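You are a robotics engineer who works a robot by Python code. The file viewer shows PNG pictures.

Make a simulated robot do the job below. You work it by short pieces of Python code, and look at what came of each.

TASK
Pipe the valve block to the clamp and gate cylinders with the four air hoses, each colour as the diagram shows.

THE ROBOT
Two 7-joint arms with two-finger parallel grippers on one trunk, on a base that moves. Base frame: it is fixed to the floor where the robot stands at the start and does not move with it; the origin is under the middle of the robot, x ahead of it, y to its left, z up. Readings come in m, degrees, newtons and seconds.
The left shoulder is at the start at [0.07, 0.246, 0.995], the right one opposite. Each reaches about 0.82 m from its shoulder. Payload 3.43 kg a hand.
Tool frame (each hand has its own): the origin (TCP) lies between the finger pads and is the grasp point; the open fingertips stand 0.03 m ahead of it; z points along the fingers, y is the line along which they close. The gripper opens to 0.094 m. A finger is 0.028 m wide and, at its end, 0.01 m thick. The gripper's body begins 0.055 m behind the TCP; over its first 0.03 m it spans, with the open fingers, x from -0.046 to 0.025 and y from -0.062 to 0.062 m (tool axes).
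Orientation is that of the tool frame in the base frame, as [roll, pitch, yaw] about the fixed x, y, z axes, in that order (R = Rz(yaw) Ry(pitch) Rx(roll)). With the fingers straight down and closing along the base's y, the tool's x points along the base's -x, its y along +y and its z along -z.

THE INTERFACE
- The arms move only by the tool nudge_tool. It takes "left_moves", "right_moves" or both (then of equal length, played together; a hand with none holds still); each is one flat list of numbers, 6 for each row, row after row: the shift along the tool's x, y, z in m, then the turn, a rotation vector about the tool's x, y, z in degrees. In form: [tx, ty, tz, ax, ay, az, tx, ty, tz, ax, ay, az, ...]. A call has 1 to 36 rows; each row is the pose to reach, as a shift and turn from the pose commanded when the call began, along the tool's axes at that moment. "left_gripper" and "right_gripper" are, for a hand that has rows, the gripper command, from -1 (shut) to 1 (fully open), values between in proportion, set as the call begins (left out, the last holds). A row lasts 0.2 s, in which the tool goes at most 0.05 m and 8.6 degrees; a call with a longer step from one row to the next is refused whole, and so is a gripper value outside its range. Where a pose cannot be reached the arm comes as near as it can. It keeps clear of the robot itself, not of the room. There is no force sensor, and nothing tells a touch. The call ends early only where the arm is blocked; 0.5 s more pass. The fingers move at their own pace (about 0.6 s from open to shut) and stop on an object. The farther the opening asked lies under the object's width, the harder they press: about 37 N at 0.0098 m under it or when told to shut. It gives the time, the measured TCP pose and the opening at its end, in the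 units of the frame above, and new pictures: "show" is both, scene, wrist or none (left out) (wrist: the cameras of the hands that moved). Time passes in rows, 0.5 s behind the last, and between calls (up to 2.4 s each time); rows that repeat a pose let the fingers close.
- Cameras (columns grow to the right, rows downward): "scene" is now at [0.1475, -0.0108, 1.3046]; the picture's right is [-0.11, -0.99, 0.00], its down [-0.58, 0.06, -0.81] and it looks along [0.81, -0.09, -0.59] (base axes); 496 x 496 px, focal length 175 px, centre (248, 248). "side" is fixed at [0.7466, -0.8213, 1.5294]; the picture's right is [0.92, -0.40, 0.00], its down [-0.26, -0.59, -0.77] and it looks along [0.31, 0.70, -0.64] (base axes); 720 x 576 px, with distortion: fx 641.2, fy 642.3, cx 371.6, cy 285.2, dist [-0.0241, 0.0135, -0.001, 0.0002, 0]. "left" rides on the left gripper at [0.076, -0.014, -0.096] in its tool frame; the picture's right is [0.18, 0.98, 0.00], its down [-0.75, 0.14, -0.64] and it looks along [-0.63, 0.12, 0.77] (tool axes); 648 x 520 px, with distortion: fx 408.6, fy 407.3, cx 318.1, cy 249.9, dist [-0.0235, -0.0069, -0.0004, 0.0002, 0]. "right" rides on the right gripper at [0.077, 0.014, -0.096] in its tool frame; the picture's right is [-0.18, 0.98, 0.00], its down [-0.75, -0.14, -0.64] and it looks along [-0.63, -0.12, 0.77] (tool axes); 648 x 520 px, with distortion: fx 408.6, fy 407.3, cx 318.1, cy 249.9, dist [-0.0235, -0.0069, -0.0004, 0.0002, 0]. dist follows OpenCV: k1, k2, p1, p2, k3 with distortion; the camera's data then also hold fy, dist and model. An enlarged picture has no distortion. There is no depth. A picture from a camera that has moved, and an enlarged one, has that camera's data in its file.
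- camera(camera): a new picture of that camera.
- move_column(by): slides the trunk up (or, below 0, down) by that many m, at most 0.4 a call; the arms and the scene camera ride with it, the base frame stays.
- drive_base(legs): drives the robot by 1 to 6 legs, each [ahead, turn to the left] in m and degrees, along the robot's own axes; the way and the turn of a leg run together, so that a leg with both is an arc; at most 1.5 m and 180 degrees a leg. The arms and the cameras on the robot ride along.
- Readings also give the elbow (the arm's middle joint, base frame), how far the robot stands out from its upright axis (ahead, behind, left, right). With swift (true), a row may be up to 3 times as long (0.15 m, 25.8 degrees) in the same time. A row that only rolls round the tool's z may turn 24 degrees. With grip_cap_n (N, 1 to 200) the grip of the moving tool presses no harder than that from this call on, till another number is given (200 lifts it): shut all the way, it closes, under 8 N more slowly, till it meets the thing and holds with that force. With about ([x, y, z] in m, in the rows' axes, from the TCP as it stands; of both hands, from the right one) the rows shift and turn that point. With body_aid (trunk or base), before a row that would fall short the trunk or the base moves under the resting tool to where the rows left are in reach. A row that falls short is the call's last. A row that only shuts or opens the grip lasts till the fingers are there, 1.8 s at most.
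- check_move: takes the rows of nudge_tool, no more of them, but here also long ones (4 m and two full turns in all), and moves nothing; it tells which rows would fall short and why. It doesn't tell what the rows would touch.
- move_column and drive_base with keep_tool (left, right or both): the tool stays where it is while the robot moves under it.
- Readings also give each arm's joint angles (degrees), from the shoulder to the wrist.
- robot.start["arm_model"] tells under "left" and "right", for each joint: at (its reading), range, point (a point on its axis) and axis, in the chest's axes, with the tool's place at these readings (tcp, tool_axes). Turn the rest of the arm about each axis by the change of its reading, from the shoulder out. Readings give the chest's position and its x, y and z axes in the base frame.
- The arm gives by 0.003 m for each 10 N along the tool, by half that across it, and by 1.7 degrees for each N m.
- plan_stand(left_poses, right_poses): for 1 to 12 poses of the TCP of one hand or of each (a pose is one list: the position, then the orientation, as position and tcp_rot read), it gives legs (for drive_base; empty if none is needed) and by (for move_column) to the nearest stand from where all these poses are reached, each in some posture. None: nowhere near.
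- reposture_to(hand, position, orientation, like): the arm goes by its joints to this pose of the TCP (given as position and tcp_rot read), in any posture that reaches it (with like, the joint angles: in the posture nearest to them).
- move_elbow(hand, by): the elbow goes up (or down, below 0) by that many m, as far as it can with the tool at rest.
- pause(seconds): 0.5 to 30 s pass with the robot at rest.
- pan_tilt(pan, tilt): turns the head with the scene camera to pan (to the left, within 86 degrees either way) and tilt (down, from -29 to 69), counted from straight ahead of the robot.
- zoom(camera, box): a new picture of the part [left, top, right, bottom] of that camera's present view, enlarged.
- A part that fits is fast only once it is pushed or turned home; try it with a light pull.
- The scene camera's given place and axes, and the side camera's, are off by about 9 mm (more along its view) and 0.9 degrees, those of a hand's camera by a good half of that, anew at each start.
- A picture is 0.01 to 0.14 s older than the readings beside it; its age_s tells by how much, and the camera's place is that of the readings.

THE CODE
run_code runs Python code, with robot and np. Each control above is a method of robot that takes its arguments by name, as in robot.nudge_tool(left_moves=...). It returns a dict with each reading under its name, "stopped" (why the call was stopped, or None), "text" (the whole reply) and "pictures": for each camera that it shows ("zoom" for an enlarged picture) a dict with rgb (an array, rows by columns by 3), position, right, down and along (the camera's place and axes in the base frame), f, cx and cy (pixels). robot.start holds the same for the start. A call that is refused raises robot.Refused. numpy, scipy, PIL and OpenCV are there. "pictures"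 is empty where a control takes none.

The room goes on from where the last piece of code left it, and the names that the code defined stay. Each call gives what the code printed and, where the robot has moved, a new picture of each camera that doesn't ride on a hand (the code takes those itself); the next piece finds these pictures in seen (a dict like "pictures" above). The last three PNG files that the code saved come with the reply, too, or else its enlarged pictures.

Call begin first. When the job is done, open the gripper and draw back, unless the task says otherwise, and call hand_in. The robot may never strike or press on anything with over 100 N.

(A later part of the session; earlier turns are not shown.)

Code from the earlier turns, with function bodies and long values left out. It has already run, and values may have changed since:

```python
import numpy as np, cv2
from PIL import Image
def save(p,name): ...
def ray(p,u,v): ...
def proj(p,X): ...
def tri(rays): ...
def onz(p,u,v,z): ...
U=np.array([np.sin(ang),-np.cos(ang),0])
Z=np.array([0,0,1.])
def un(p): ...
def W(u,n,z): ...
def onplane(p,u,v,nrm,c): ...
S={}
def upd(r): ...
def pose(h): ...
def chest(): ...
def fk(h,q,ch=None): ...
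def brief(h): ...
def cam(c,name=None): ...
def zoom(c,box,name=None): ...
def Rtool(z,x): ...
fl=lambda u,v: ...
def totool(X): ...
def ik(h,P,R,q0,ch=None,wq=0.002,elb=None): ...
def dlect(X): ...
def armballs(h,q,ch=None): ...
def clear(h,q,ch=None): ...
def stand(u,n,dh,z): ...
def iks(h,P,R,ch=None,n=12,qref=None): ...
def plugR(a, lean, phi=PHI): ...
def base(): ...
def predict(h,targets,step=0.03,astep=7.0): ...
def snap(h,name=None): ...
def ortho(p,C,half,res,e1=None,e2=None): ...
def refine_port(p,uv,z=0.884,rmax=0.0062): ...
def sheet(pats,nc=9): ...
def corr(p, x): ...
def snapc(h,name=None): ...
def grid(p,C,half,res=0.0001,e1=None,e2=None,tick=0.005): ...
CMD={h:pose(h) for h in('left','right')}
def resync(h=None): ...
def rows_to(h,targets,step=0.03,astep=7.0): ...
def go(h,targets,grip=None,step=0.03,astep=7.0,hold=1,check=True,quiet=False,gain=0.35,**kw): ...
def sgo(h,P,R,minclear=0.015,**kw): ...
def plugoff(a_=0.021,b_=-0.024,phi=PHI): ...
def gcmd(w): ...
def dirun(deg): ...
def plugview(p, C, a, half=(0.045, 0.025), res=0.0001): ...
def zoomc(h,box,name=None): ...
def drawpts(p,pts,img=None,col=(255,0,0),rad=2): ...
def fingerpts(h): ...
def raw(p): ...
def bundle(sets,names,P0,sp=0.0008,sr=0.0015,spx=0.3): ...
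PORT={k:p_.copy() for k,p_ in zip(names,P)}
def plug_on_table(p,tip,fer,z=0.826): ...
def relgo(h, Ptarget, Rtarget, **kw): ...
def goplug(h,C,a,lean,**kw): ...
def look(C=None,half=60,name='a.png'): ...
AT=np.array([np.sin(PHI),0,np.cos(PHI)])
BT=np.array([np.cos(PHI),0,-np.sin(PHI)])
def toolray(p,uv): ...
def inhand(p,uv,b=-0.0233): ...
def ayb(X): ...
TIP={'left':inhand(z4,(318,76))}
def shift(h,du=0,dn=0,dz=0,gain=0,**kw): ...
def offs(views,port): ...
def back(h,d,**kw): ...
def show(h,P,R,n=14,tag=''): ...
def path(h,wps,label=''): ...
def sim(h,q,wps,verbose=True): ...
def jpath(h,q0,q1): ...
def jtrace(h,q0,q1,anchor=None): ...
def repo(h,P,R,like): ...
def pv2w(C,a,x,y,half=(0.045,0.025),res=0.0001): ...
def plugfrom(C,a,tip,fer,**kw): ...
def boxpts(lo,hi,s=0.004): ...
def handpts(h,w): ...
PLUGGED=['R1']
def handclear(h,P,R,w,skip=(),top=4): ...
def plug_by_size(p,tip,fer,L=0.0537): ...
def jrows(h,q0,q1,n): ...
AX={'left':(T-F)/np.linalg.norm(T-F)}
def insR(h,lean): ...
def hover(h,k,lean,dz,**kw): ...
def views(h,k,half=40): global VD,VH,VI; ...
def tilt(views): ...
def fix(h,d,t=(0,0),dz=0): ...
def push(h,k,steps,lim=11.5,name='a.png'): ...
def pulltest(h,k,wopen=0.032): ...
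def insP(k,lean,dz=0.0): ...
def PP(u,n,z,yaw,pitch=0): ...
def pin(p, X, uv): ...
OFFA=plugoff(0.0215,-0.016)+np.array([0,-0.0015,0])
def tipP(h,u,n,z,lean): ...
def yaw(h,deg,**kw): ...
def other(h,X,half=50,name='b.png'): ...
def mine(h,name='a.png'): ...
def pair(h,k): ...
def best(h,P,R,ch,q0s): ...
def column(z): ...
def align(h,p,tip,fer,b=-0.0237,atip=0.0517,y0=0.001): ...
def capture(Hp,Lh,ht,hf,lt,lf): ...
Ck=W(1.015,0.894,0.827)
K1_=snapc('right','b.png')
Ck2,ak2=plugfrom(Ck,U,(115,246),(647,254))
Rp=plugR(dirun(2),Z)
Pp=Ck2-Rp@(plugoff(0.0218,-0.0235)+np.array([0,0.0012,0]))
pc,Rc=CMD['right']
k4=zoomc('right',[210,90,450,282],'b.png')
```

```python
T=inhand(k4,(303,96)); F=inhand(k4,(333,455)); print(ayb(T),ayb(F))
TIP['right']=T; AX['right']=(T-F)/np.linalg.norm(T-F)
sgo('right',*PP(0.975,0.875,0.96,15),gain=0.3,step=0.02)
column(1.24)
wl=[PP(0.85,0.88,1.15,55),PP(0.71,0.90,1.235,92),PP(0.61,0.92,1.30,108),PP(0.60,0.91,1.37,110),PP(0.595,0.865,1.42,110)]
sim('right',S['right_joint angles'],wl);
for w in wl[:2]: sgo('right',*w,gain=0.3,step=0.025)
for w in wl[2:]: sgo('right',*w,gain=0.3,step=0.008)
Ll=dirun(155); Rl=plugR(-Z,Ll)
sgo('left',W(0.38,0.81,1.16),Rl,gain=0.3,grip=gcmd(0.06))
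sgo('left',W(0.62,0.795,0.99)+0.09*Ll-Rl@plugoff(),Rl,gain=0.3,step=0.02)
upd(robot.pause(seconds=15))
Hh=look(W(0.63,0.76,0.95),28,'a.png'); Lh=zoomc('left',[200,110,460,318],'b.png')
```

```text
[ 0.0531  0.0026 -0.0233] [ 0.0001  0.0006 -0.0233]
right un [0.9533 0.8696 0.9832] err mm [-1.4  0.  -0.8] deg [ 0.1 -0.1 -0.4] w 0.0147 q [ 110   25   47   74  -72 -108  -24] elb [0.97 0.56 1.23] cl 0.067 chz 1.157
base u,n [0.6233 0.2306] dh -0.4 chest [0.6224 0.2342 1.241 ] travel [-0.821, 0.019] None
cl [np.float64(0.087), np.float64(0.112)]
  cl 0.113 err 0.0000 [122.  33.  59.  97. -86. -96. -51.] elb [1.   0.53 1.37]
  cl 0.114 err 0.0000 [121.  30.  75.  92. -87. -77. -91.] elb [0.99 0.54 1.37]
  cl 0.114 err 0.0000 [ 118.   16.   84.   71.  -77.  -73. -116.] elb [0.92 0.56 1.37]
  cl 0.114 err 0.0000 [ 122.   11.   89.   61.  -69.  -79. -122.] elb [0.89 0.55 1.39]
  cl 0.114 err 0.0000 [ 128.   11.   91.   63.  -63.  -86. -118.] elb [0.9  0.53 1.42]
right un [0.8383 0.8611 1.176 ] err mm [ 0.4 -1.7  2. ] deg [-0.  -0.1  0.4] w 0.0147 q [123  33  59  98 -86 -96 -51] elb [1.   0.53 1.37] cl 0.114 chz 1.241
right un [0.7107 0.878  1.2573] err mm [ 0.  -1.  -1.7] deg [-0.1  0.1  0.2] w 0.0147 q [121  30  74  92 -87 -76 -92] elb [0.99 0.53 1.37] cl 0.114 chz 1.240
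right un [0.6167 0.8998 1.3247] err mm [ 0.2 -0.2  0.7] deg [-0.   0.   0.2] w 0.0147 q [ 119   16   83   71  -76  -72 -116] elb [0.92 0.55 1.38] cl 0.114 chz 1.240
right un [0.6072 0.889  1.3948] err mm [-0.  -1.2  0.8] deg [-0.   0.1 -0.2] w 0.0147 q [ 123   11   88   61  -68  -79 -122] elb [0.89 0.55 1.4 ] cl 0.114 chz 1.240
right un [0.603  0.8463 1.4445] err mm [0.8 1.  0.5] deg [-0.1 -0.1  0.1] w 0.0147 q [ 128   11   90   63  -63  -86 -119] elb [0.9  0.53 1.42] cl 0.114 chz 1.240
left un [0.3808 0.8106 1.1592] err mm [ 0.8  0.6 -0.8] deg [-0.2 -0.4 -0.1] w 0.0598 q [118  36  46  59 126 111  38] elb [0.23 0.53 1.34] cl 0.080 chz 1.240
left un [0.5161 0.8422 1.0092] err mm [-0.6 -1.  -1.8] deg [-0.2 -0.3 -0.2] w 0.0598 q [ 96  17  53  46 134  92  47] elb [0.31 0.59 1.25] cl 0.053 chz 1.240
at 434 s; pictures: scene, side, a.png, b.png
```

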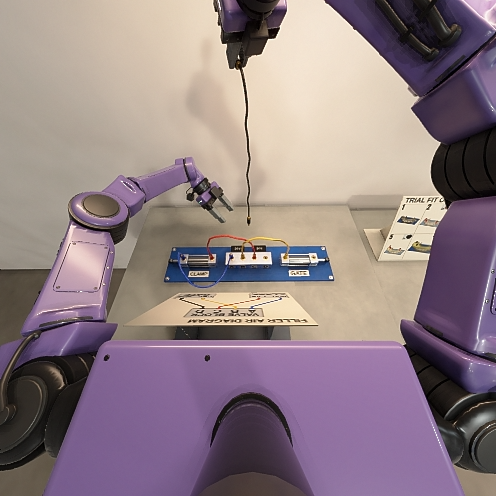

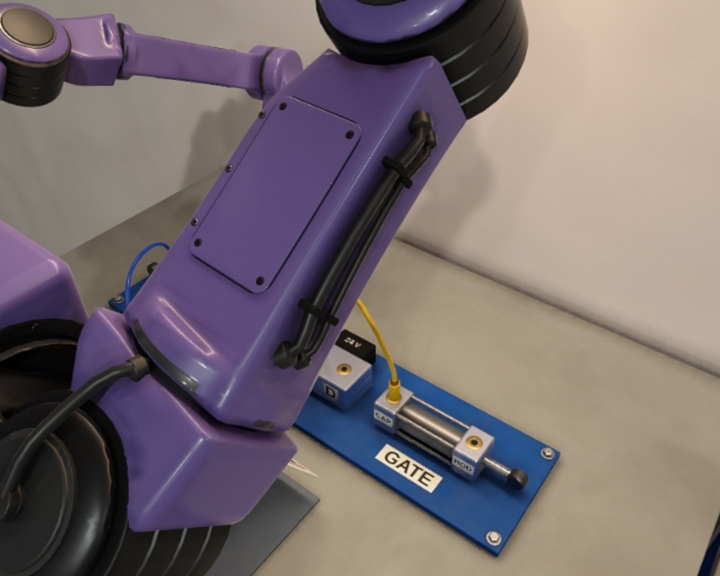

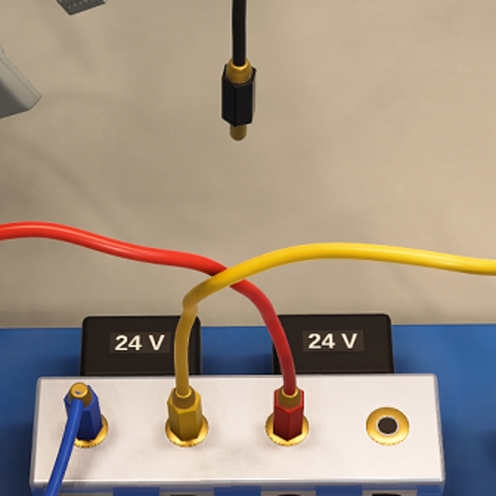

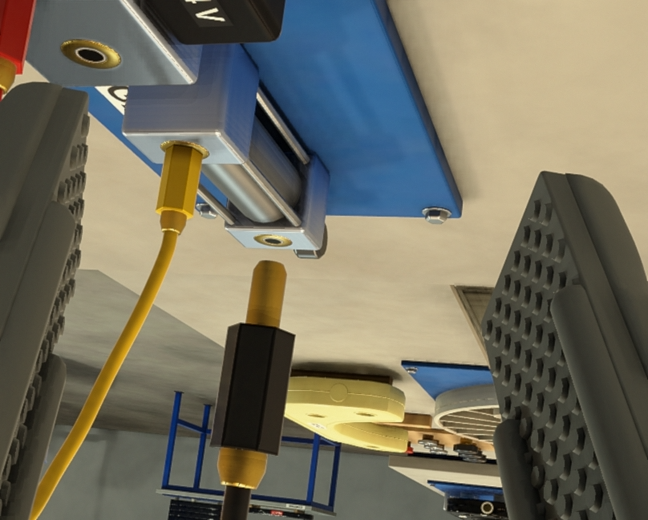

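```python
Hp=pin(Hh,PORT['D'],(387,426))
T,r1=tri([ray(Hp,238,137),ray(Lh,270,261)]); F,r2=tri([ray(Hp,239,64),ray(Lh,238,486)])
ah=(T-F)/np.linalg.norm(T-F); print(un(T),r1,un(F),r2,np.linalg.norm(T-F),un(ah))
Ch=T-ah*0.0305
Rl=plugR(ah,Ll); relgo('left',Ch+0.03*(Rl@BT)-Rl@OFFA,Rl,step=0.015,gain=0.15)
upd(robot.pause(seconds=6))
Hh=look(W(0.63,0.76,0.95),28,'a.png'); Lh=zoomc('left',[200,110,460,318],'b.png')
```

```text
[0.6186 0.797  0.9666] [0.0009 0.0009] [0.6196 0.7956 1.019 ] [0.002 0.002] 0.05239358189039394 [-0.0183  0.0271 -0.9995]
left un [0.5789 0.8152 1.0189] err mm [-0.3 -0.6 -0.3] deg [-0.3  0.1 -0.1] w 0.0598 q [100  17  55  59 135  80  60] elb [0.31 0.59 1.28] cl 0.061 chz 1.240
at 441 s; pictures: scene, side, a.png, b.png
```

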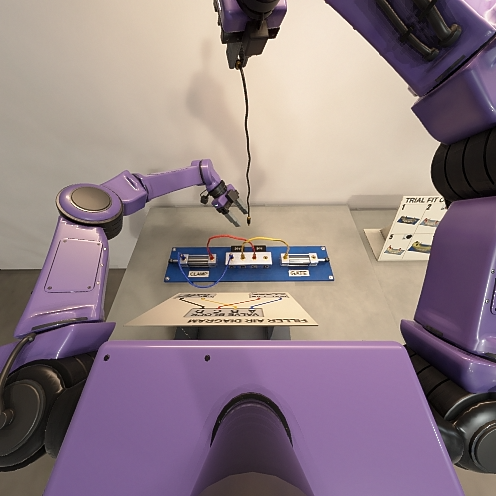

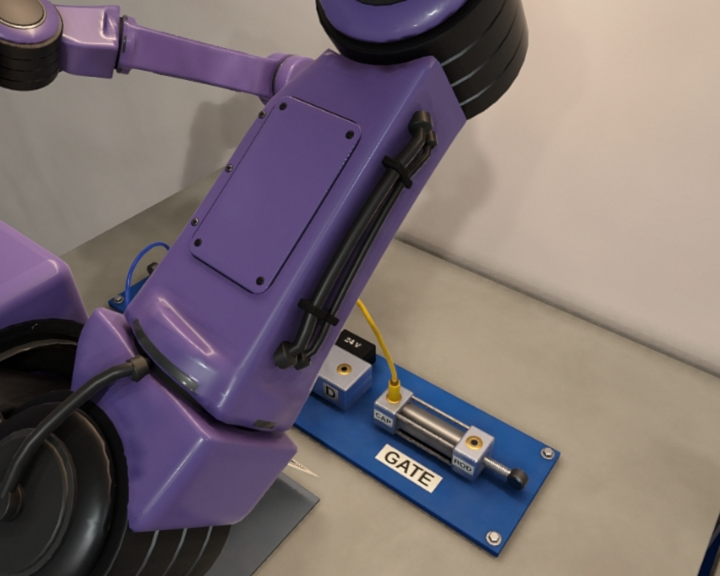

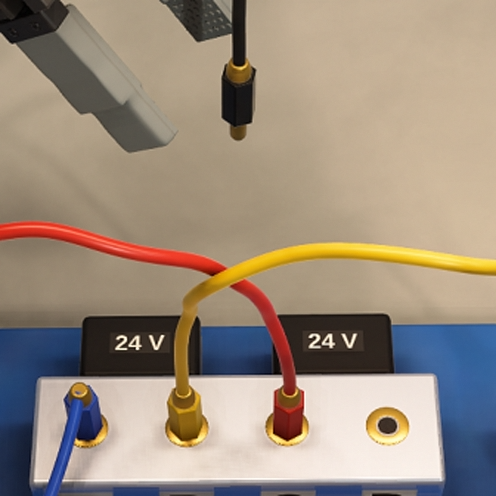

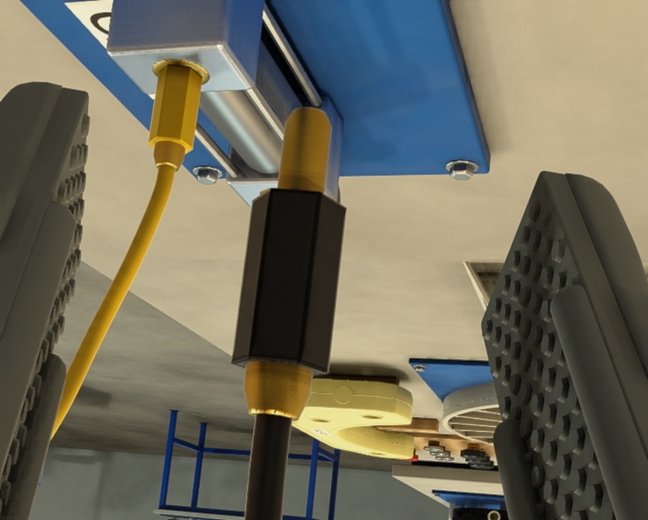

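```python
Hp=pin(Hh,PORT['D'],(387,426))
capture(Hp,Lh,(238,137),(239,64),(310,107),(273,415))
Lg=zoomc('left',[220,90,440,266],'b.png')
shift('right',0.04,-0.01,-0.05,gain=0.3,step=0.02)
TIP['left']=0.052*AT+np.array([0,-0.001,0])-0.016*BT; AX['left']=AT
sim('left',S['left_joint angles'],[tipP('left',0.66,0.775,0.95,145),tipP('left',0.68,0.74,0.895,132),tipP('left',0.687,0.698,0.885,122),tipP('left',0.687,0.698,0.85,122)])
wr=[PP(0.74,0.80,1.25,80,30),PP(0.82,0.78,1.15,60,65),tipP('right',0.87,0.76,1.0,45)]
sim('right',S['right_joint angles'],wr+[tipP('right',0.885,0.73,0.94,40),tipP('right',0.89,0.698,0.885,40),tipP('right',0.89,0.698,0.85,40)])
for la in(118,122,126):
    R=insR('left',dirun(la)); print(la,handclear('left',PORT['D']-0.0165*Z-R@TIP['left'],R,0.024))
```

```text
[ 0.0521  0.0005 -0.0451] [-0.0013  0.0009 -0.0451] [-0.0002 -0.0005 -0.0455]
[ 0.0273 -0.0104 -0.0006]
left un [0.6043 0.8061 1.0204] err mm [-2.2  0.7  1.8] deg [ 0.3 -0.  -0. ] w 0.04 q [102  15  54  62 138  76  63] elb [0.32 0.59 1.28] cl 0.062 chz 1.240
left un [0.6044 0.8063 1.0201] err mm [-2.1  0.9  1.5] deg [ 0.2 -0.1  0. ] w 0.0219 q [102  15  54  61 138  76  63] elb [0.32 0.59 1.28] cl 0.062 chz 1.240
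left un [0.6044 0.8065 1.0199] err mm [-2.1  1.2  1.3] deg [ 0.2 -0.1  0. ] w 0.0138 q [101  15  54  61 138  76  63] elb [0.33 0.59 1.28] cl 0.062 chz 1.240
right un [0.6428 0.8357 1.3933] err mm [ 0.3  0.1 -0.9] deg [-0.1 -0.1  0.2] w 0.0147 q [ 126   24   88   81  -68  -82 -114] elb [0.96 0.53 1.4 ] cl 0.114 chz 1.240
  cl 0.055 err 0.0000 [ 97.   6.  55.  53. 137.  84.  54.] elb [0.37 0.59 1.26]
  cl 0.043 err 0.0000 [ 90.  -2.  53.  45. 133.  90.  41.] elb [0.41 0.59 1.22]
  cl 0.044 err 0.0000 [ 91.  -2.  52.  52. 131.  90.  37.] elb [0.41 0.59 1.23]
  cl 0.035 err 0.0000 [ 86.  -5.  51.  46. 130.  89.  35.] elb [0.42 0.59 1.2 ]
  cl 0.114 err 0.0000 [ 130.   28.   73.   85.  -40. -106.  -84.] elb [0.98 0.51 1.41]
  cl 0.114 err 0.0000 [ 119.   33.   63.   70.  -10. -119.  -78.] elb [1.   0.53 1.35]
  cl 0.114 err 0.0000 [ 101.   41.   61.   61.    3. -117.  -84.] elb [1.04 0.54 1.27]
  cl 0.114 err 0.0000 [  97.   49.   60.   71.   -7. -103.  -89.] elb [1.07 0.51 1.25]
  cl 0.114 err 0.0000 [ 93.  53.  59.  76. -13. -95. -95.] elb [1.08 0.5  1.23]
  cl 0.114 err 0.0000 [ 88.  50.  59.  72. -14. -92. -99.] elb [1.07 0.51 1.22]
118 [(0.0033, 'fing', 'block'), (0.0048, 'fing', 'plugC'), (0.0125, 'fing', 'coil2'), (0.0427, 'rail', 'plugC')]
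122 [(0.0031, 'fing', 'plugC'), (0.0033, 'fing', 'block'), (0.0117, 'fing', 'coil2'), (0.0388, 'rail', 'plugB')]
126 [(0.0009, 'fing', 'plugC'), (0.0033, 'fing', 'block'), (0.0106, 'fing', 'coil2'), (0.0344, 'rail', 'plugB')]
at 446 s; pictures: scene, side, b.png
```

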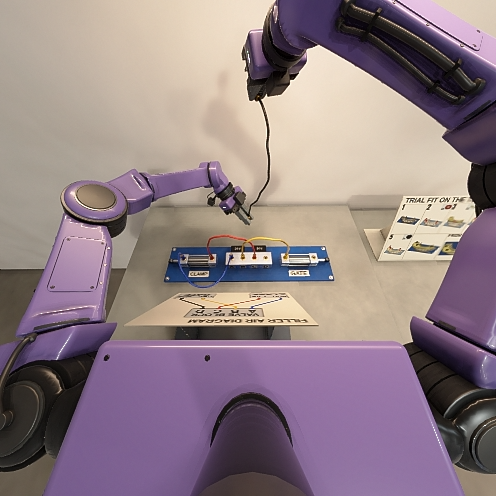

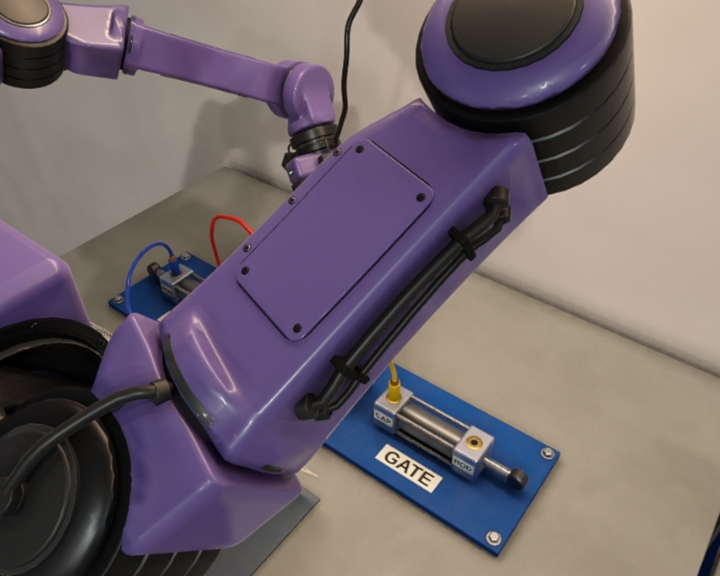

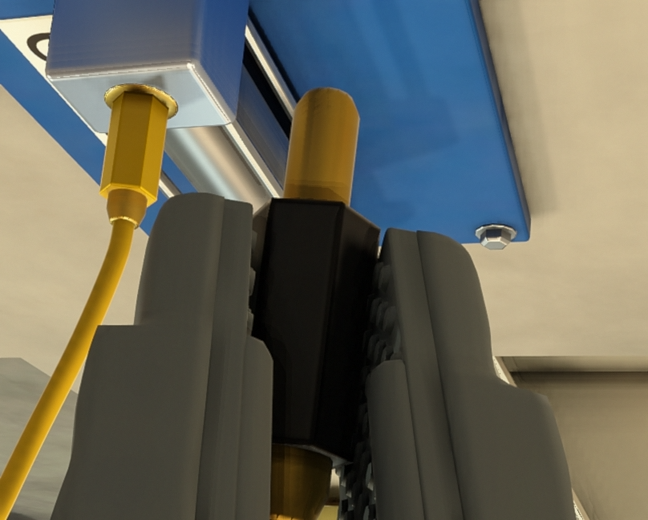

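```python
T=inhand(Lg,(329,87),-0.016); F=inhand(Lg,(280,523),-0.016); print(ayb(T),ayb(F))
TIP['left']=T; AX['left']=(T-F)/np.linalg.norm(T-F)
sgo('left',*tipP('left',0.65,0.785,0.96,145),gain=0.3,step=0.015)
for w in wr: sgo('right',*w,gain=0.3,step=0.02)
sgo('left',*tipP('left',0.678,0.75,0.90,132),gain=0.3,step=0.012)
sgo('right',*tipP('right',0.885,0.74,0.94,40),gain=0.3,step=0.015)
look(W(0.72,0.72,0.96),50,'a.png'); snapc('right','b.png');
```

```text
[ 0.0531 -0.0009 -0.016 ] [ 0.0002 -0.0002 -0.016 ]
left un [0.6357 0.7951 1.0131] err mm [-1.3  0.8 -0.1] deg [0.  0.2 0.1] w 0.0138 q [ 98   7  55  52 136  86  53] elb [0.37 0.59 1.26] cl 0.057 chz 1.240
right un [0.7387 0.7937 1.2816] err mm [-0.2 -0.2  0.3] deg [-0.3 -0.   0.1] w 0.0146 q [ 130   28   73   85  -40 -106  -84] elb [0.98 0.51 1.41] cl 0.114 chz 1.240
right un [0.8252 0.7909 1.1799] err mm [-1.3 -0.2  0.7] deg [ 0.  -0.1 -0.2] w 0.0146 q [ 119   33   63   70  -11 -119  -77] elb [1.   0.53 1.36] cl 0.114 chz 1.240
right un [0.8853 0.7783 1.0534] err mm [-0.8  1.4  0.2] deg [0.1 0.2 0. ] w 0.0146 q [ 102   40   60   61    4 -116  -85] elb [1.04 0.54 1.28] cl 0.114 chz 1.240
left un [0.6663 0.7621 0.9535] err mm [-1.1  0.2  0.3] deg [-0.1  0.1  0.1] w 0.0137 q [ 90  -2  54  42 131  92  40] elb [0.41 0.59 1.22] cl 0.042 chz 1.240
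right un [0.9022 0.7555 0.9932] err mm [-0.3  0.   0. ] deg [ 0.1 -0.   0. ] w 0.0146 q [  96   47   60   67   -6 -104  -90] elb [1.06 0.52 1.25] cl 0.114 chz 1.241
at 458 s; pictures: scene, side, a.png, b.png
```

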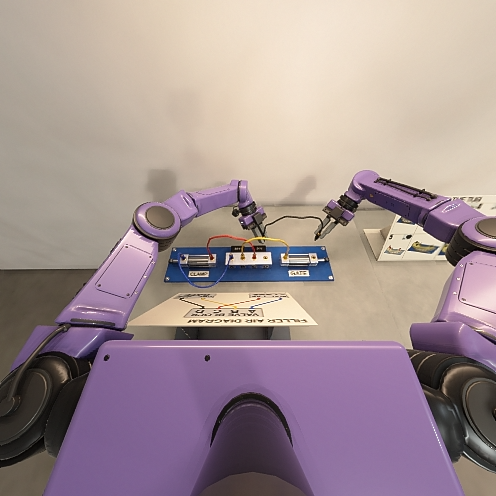

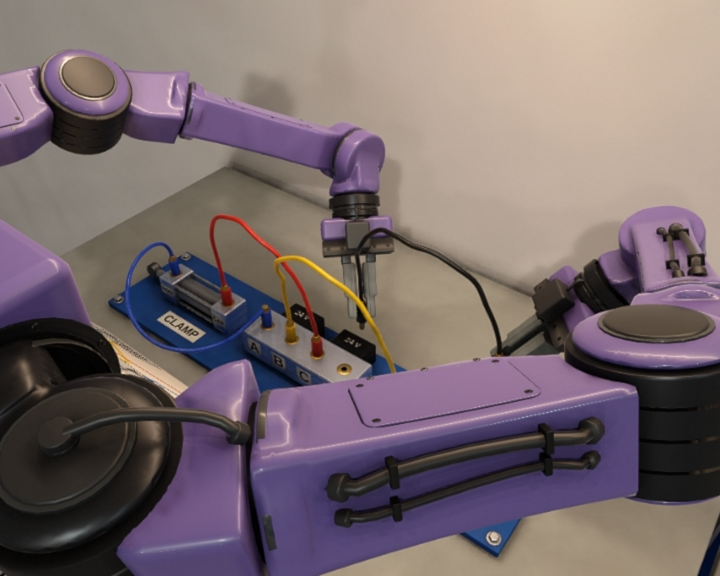

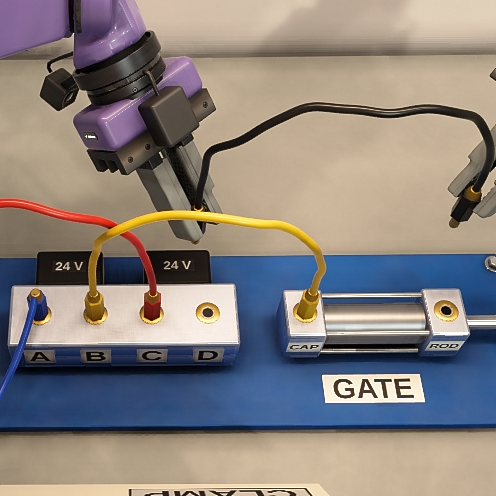

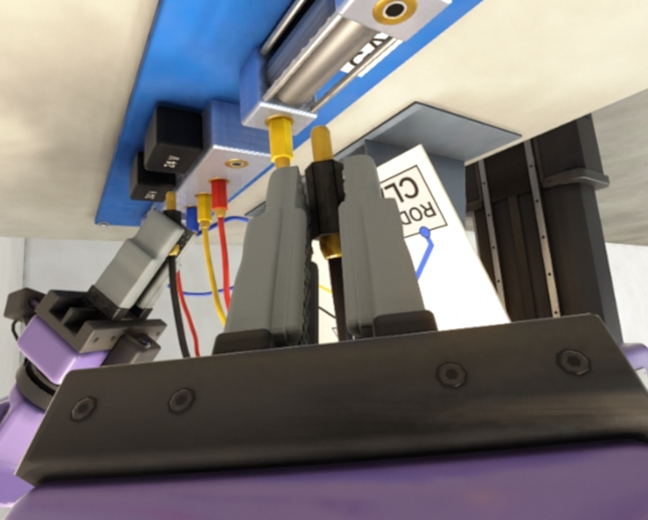

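```python
sgo('left',*tipP('left',0.686,0.72,0.888,124),gain=0.3,step=0.01)
hover('left','D',dirun(117),0.008,gain=0,step=0.008)
VI=mine('left','b.png'); VO=other('right',PORT['D']+0.025*Z,55,'c.png')
```

```text
left un [0.6773 0.7333 0.9397] err mm [ 0.1 -0.1 -1.5] deg [0.  0.1 0.1] w 0.0137 q [ 89  -4  53  45 129  93  35] elb [0.42 0.59 1.22] cl 0.042 chz 1.241
left un [0.681  0.7116 0.935 ] err mm [ 1.  -0.3 -0.9] deg [-0.   0.1  0.1] w 0.0137 q [ 90  -4  53  48 127  94  32] elb [0.42 0.59 1.22] cl 0.043 chz 1.241
[237.2742 190.127 ]
at 460 s; pictures: scene, side, b.png, c.png
```

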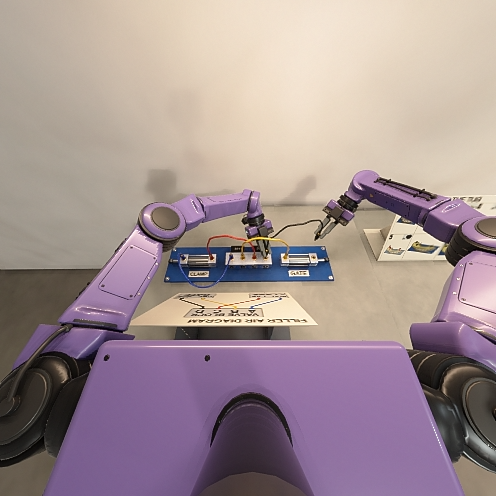

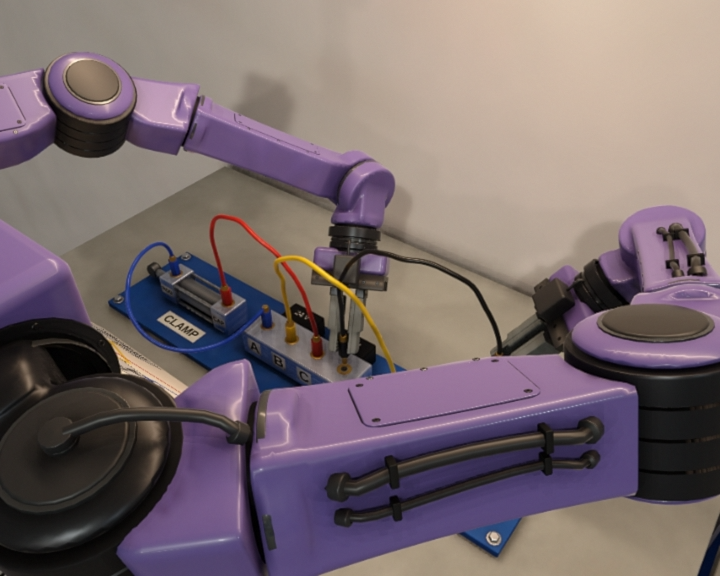

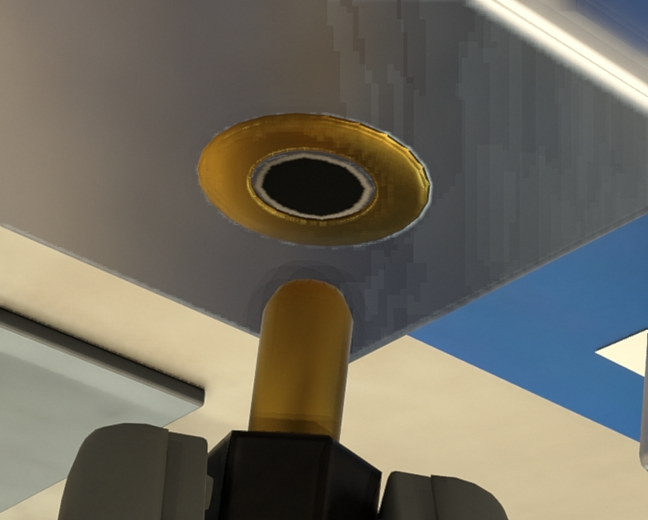

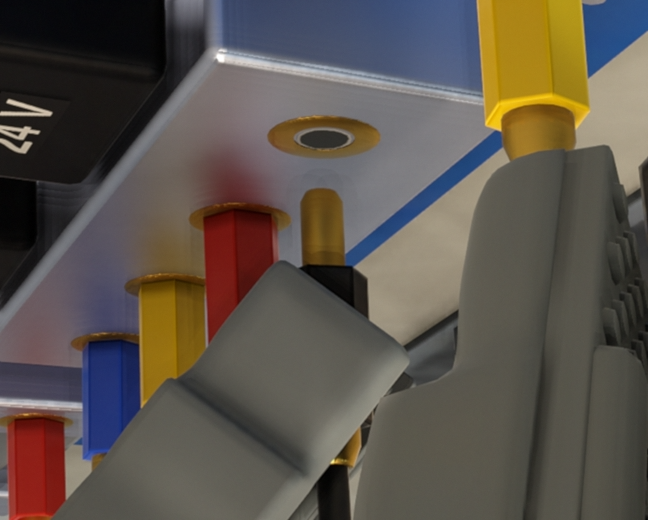

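```python
t=tilt([(VI,(294.5,433),(306.5,320)),(VO,(333,463),(322,210))])
d=offs([(VI,(306.5,320),(313,186),3),(VO,(322,210),(324,138.5),2.5)],PORT['D'])
fix('left',d,t,-0.006)
VI=mine('left','b.png'); VO=other('right',PORT['D']+0.025*Z,55,'c.png')
```

```text
normal [ 0.822  0.57  -0.007]
 normal [ 0.373 -0.928 -0.003]
 tip direction du,dn per unit down (deg) [-0.5 -0. ]
 normal [-0.82 -0.57] off mm 0.78
 normal [-0.37  0.93] off mm -0.90
 du,dn mm [-0.22 -1.05]
left un [0.6801 0.7105 0.9298] err mm [ 0.8 -0.3 -0.1] deg [-0.1  0.   0.2] w 0.0137 q [ 89  -4  53  48 127  94  31] elb [0.42 0.59 1.22] cl 0.042 chz 1.241
[237.3556 190.1219]
at 461 s; pictures: scene, side, b.png, c.png
```

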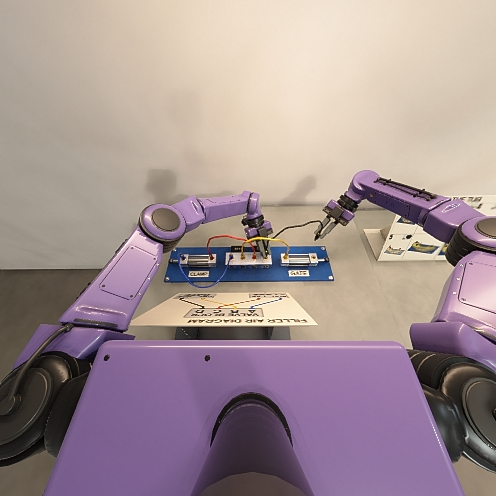

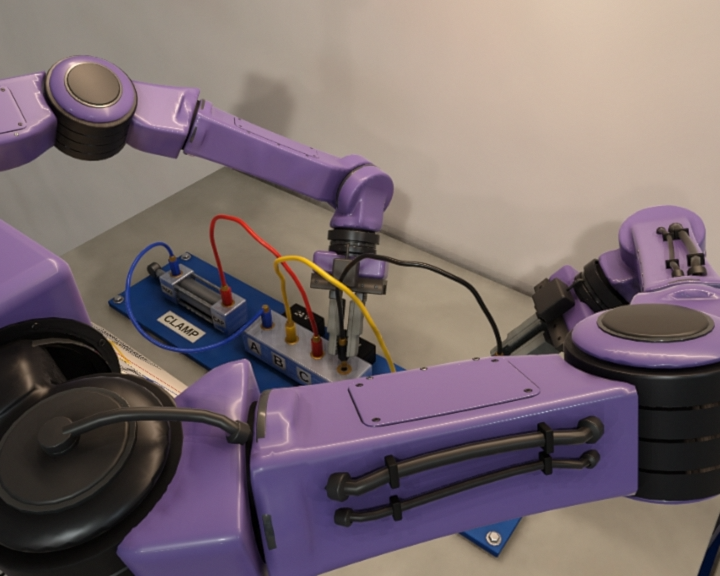

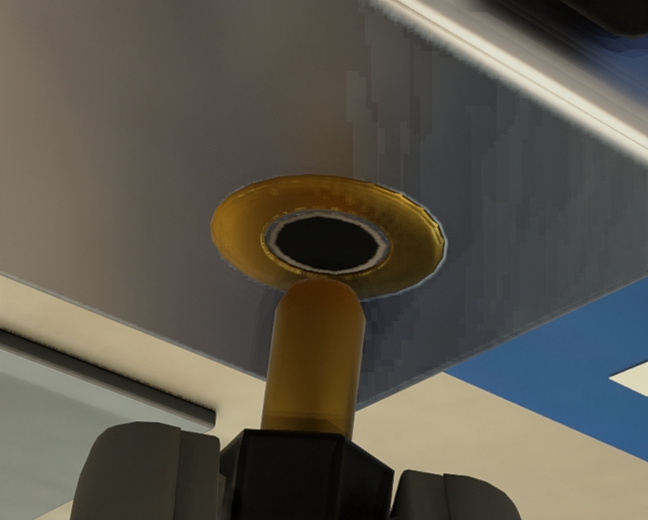

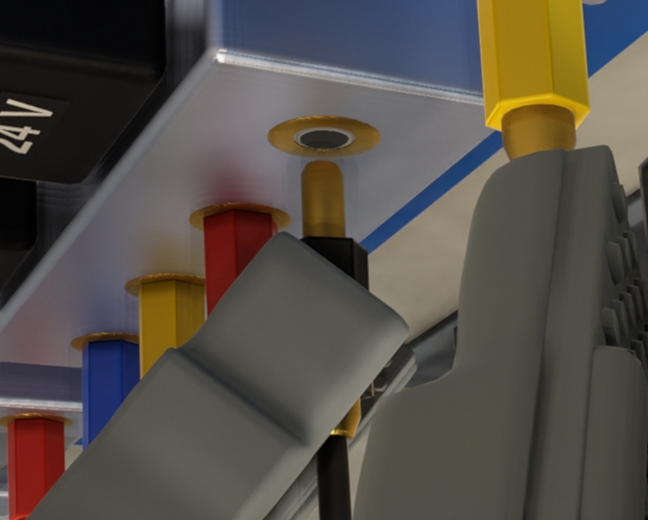

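```python
d=offs([(VI,(318.5,318),(326,242),3),(VO,(322.5,182),(324,138.5),2.5)],PORT['D']); fix('left',d*0.8)
push('left','D',[0.009,0.008,0.005,0.003,0.003])
```

```text
normal [-0.82 -0.57] off mm 0.07
 normal [-0.37  0.93] off mm -0.60
 du,dn mm [ 0.28 -0.53]
left un [0.6801 0.7106 0.93  ] err mm [0.6 0.2 0.1] deg [0.1 0.1 0.3] w 0.0137 q [ 89  -4  53  48 127  94  31] elb [0.42 0.59 1.22] cl 0.042 chz 1.241
left un [0.6808 0.711  0.9212] err mm [1.3 0.6 0.3] deg [-0.   0.1  0.4] w 0.0137 q [ 88  -5  53  47 127  94  31] elb [0.42 0.59 1.21] cl 0.040 chz 1.241
left un [0.6803 0.7099 0.9155] err mm [ 0.8 -0.5  2.6] deg [-0.2 -0.   0.2] w 0.0137 q [ 87  -5  52  46 127  94  30] elb [0.42 0.59 1.21] cl 0.037 chz 1.241
left un [0.6801 0.7106 0.913 ] err mm [0.6 0.2 5.1] deg [-0.1 -0.1  0.3] w 0.0137 q [ 86  -6  52  45 127  94  30] elb [0.43 0.59 1.21] cl 0.037 chz 1.242
left un [0.6802 0.7099 0.9098] err mm [ 0.7 -0.5  4.9] deg [-0.2 -0.   0.3] w 0.0137 q [ 86  -6  52  44 127  94  30] elb [0.43 0.59 1.2 ] cl 0.036 chz 1.242
left un [0.6799 0.7113 0.9086] err mm [0.4 0.9 6.7] deg [-0.2 -0.   0.3] w 0.0137 q [ 85  -6  52  43 127  94  29] elb [0.43 0.59 1.2 ] cl 0.035 chz 1.242
at 465 s; pictures: scene, side, a.png
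```

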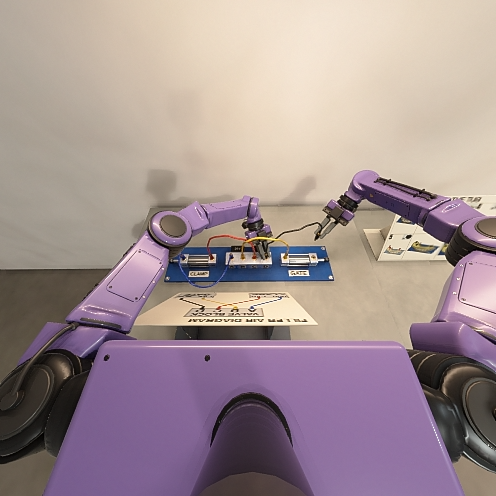

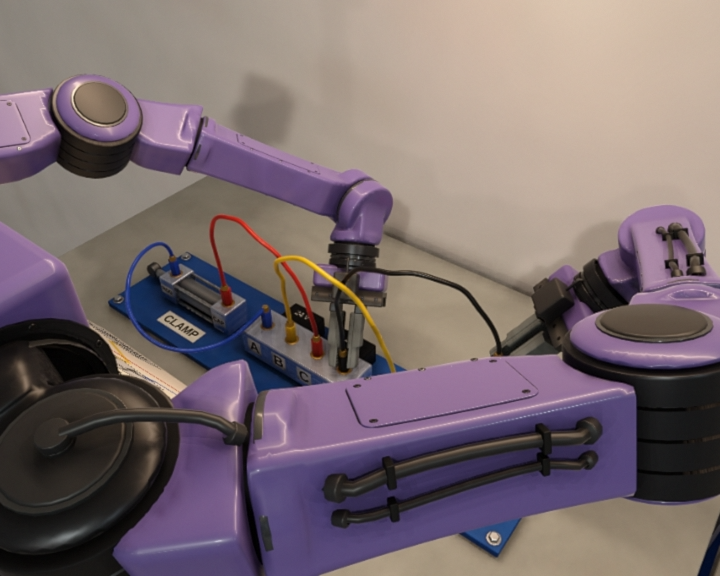

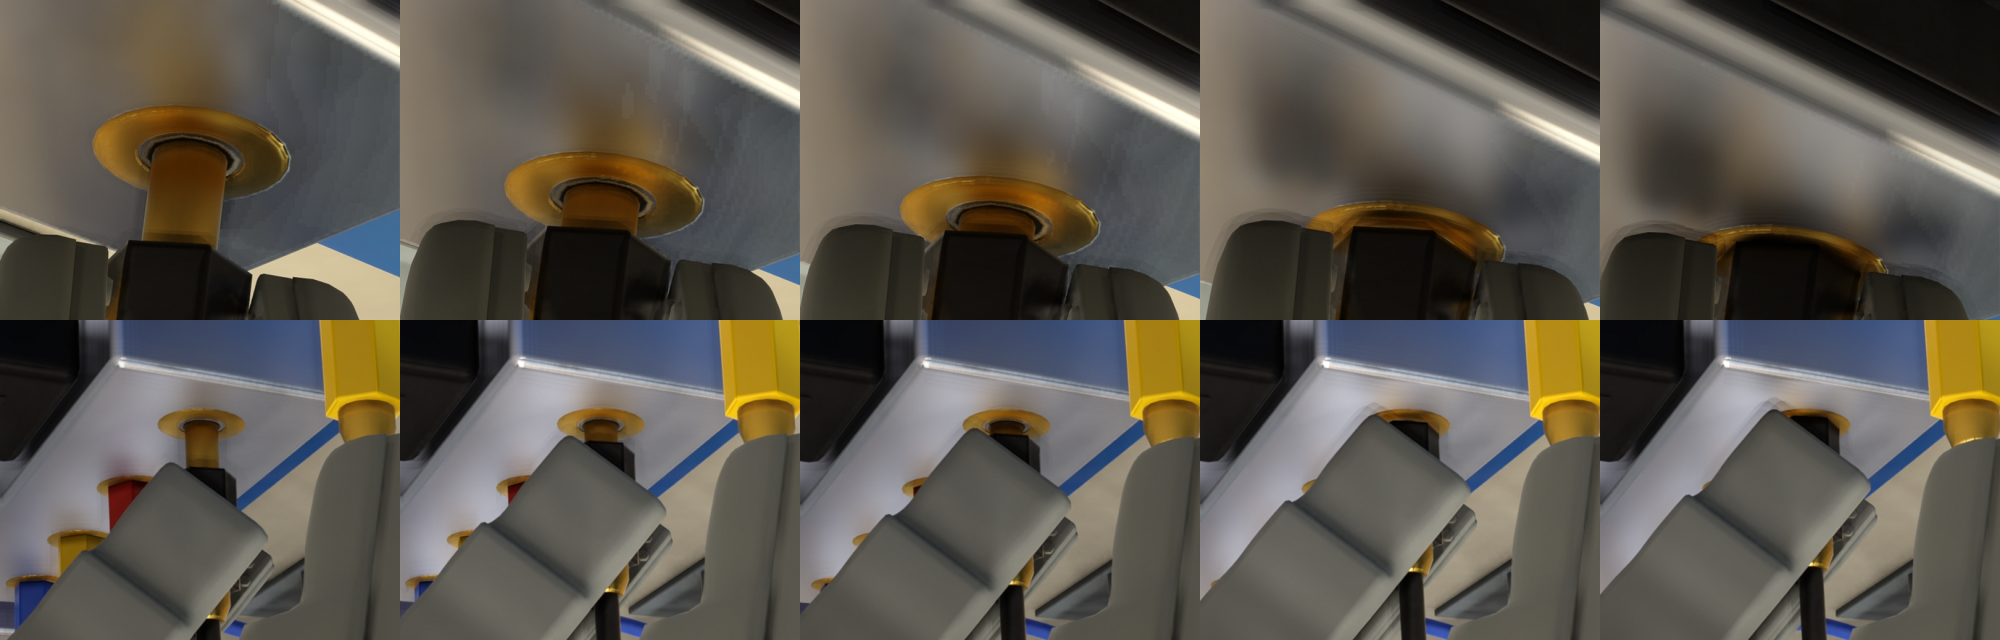

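```python
push('left','D',[0.0015],name='c.png')
pulltest('left','D',0.025); PLUGGED.append('D')
pc,Rc=CMD['left']; sgo('left',pc+0.028*dirun(117)+0.025*Z,Rc,gain=0.2,step=0.01)
```

```text
left un [0.6799 0.7113 0.9085] err mm [0.4 0.9 8.1] deg [-0.3 -0.1  0.3] w 0.0137 q [ 85  -6  52  43 127  94  29] elb [0.43 0.59 1.2 ] cl 0.036 chz 1.243
left un [0.68   0.7111 0.9086] err mm [0.5 0.7 0.1] deg [0.  0.2 0.2] w 0.0137 q [ 86  -6  52  45 127  93  30] elb [0.43 0.59 1.2 ] cl 0.037 chz 1.242
left un [0.6802 0.7111 0.9086] err mm [ 0.7  0.7 -2.7] deg [0.  0.2 0.2] w 0.0137 q [ 86  -6  52  45 126  93  30] elb [0.43 0.59 1.2 ] cl 0.037 chz 1.241
left un [0.6801 0.7112 0.9086] err mm [ 0.6  0.8 -0.5] deg [-0.1  0.2  0.1] w 0.0137 q [ 86  -6  52  44 126  94  30] elb [0.43 0.59 1.2 ] cl 0.036 chz 1.242
left un [0.6811 0.71   0.9088] err mm [ 1.6 -0.4 -0.3] deg [-0.   0.1  0.2] w 0.0249 q [ 86  -6  52  45 127  94  30] elb [0.43 0.59 1.2 ] cl 0.036 chz 1.242
left un [0.6672 0.7349 0.9344] err mm [ 0.4 -0.5  0.3] deg [-0.   0.1  0.2] w 0.0249 q [ 87  -6  52  39 125 101  24] elb [0.43 0.59 1.21] cl 0.039 chz 1.242
at 471 s; pictures: scene, side, c.png, a.png
```

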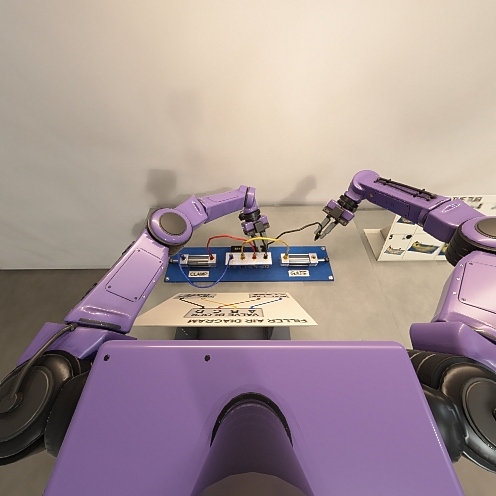

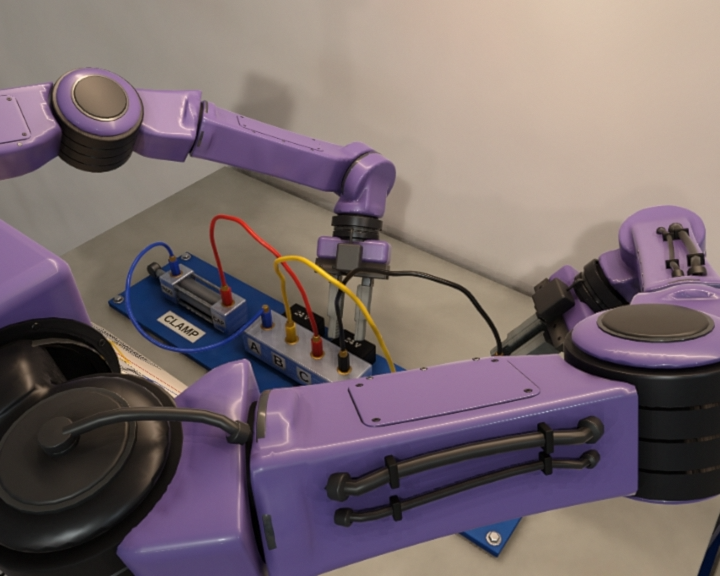

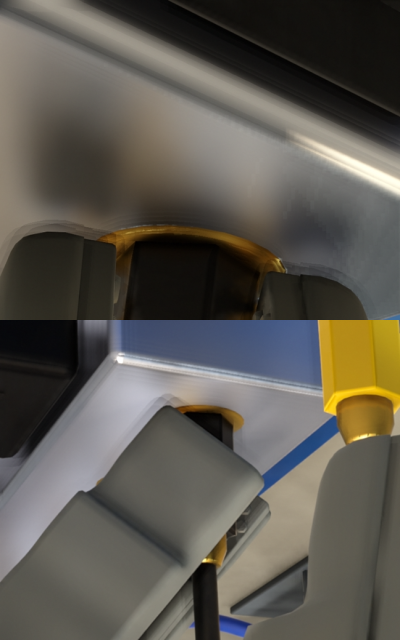

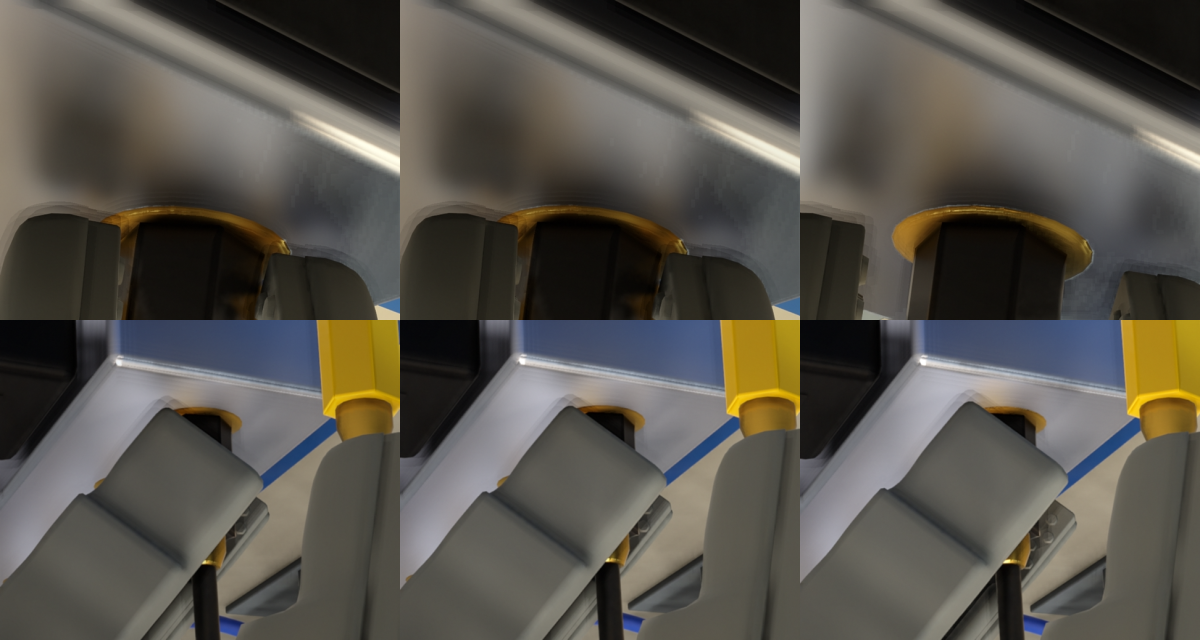

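```python
sgo('left',*tipP('left',0.665,0.765,0.92,130),gain=0.3,step=0.012)
sgo('left',*tipP('left',0.68,0.80,0.935,152),gain=0.3,step=0.012,grip=gcmd(0.06))
sgo('right',*tipP('right',0.888,0.705,0.905,40),gain=0.3,step=0.012)
hover('right','R2',dirun(40),0.008,gain=0,step=0.01)
VI=mine('right','b.png'); VO=other('left',PORT['R2']+0.025*Z,44,'c.png')
```

```text
left un [0.6544 0.7763 0.9733] err mm [-0.4 -1.1  0.1] deg [ 0.1 -0.1 -0. ] w 0.0249 q [ 90  -3  54  36 128 100  33] elb [0.42 0.59 1.22] cl 0.044 chz 1.242
left un [0.6671 0.806  0.9887] err mm [ 1.1 -1.7  0.5] deg [-0.2  0.1  0. ] w 0.0597 q [ 94   2  55  46 139  80  60] elb [0.39 0.59 1.24] cl 0.048 chz 1.237
right un [0.9053 0.72   0.9589] err mm [-0.2 -0.4  0.7] deg [ 0.1  0.2 -0.1] w 0.0146 q [ 96  53  59  77 -12 -97 -93] elb [1.08 0.5  1.24] cl 0.112 chz 1.237
right un [0.9088 0.7146 0.9357] err mm [ 0.7  0.8 -0.3] deg [-0.1  0.3 -0. ] w 0.0146 q [ 93  53  58  76 -13 -94 -96] elb [1.08 0.5  1.23] cl 0.112 chz 1.237
[300.0319 202.7231]
at 476 s; pictures: scene, side, b.png, c.png
```

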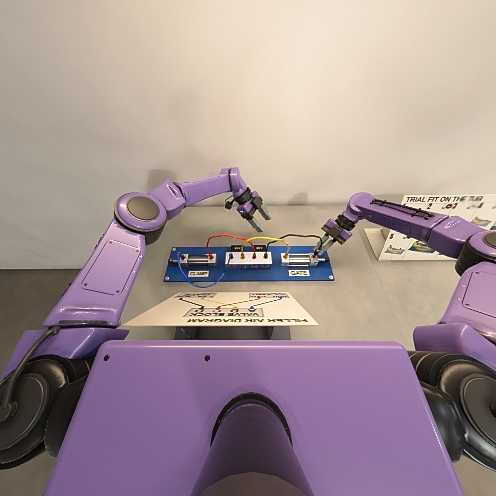

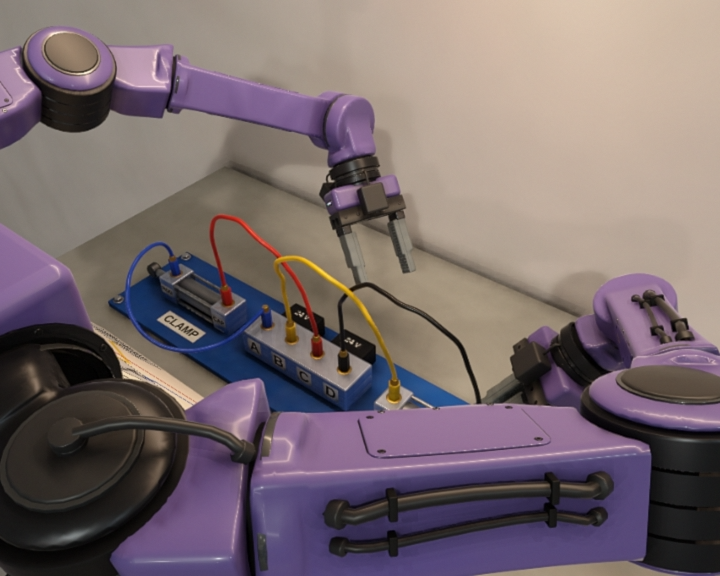

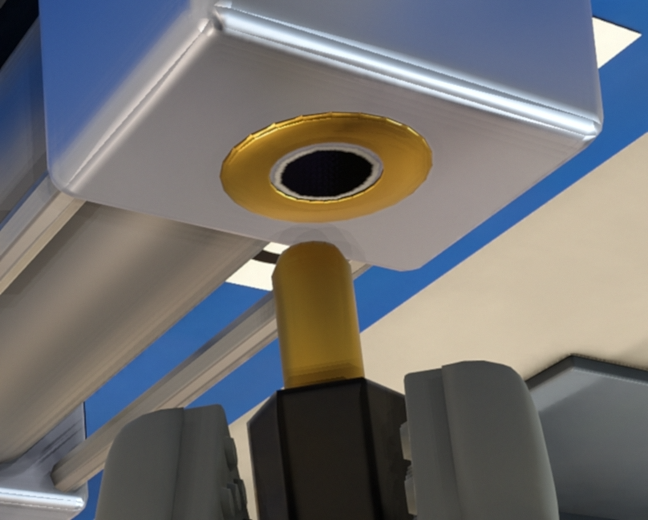

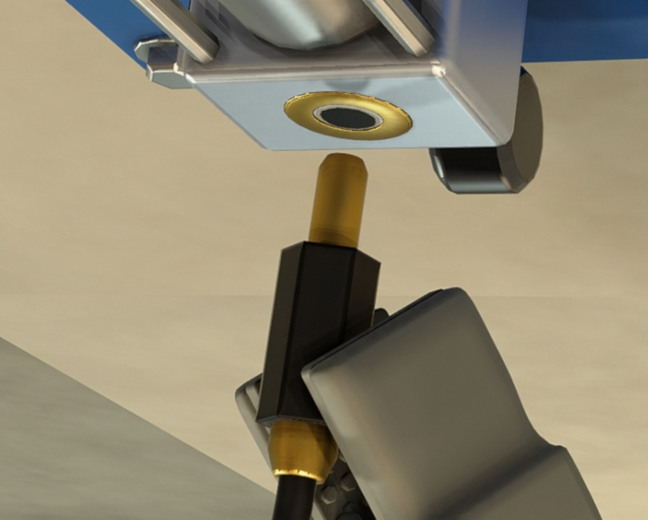

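```python
t=tilt([(VI,(324,383),(312,277)),(VO,(297,475),(343,175))])
d=offs([(VI,(312,277),(326.5,172),3),(VO,(343,175),(348,118),2.5)],PORT['R2'])
fix('right',d,t,-0.005)
VI=mine('right','b.png'); VO=other('left',PORT['R2']+0.025*Z,44,'c.png')
```

```text
normal [ 0.579 -0.815 -0.032]
 normal [0.41  0.912 0.025]
 tip direction du,dn per unit down (deg) [-0.6  1.8]
 normal [-0.57  0.82] off mm -2.20
 normal [-0.4  -0.92] off mm 0.35
 du,dn mm [ 2.03 -1.28]
right un [0.9097 0.7129 0.9303] err mm [ 0.1 -1.2 -0.4] deg [-0.   0.1 -0.1] w 0.0146 q [ 92  51  58  74 -12 -96 -95] elb [1.08 0.5  1.23] cl 0.112 chz 1.237
[300.2541 202.6189]
at 477 s; pictures: scene, side, b.png, c.png
```

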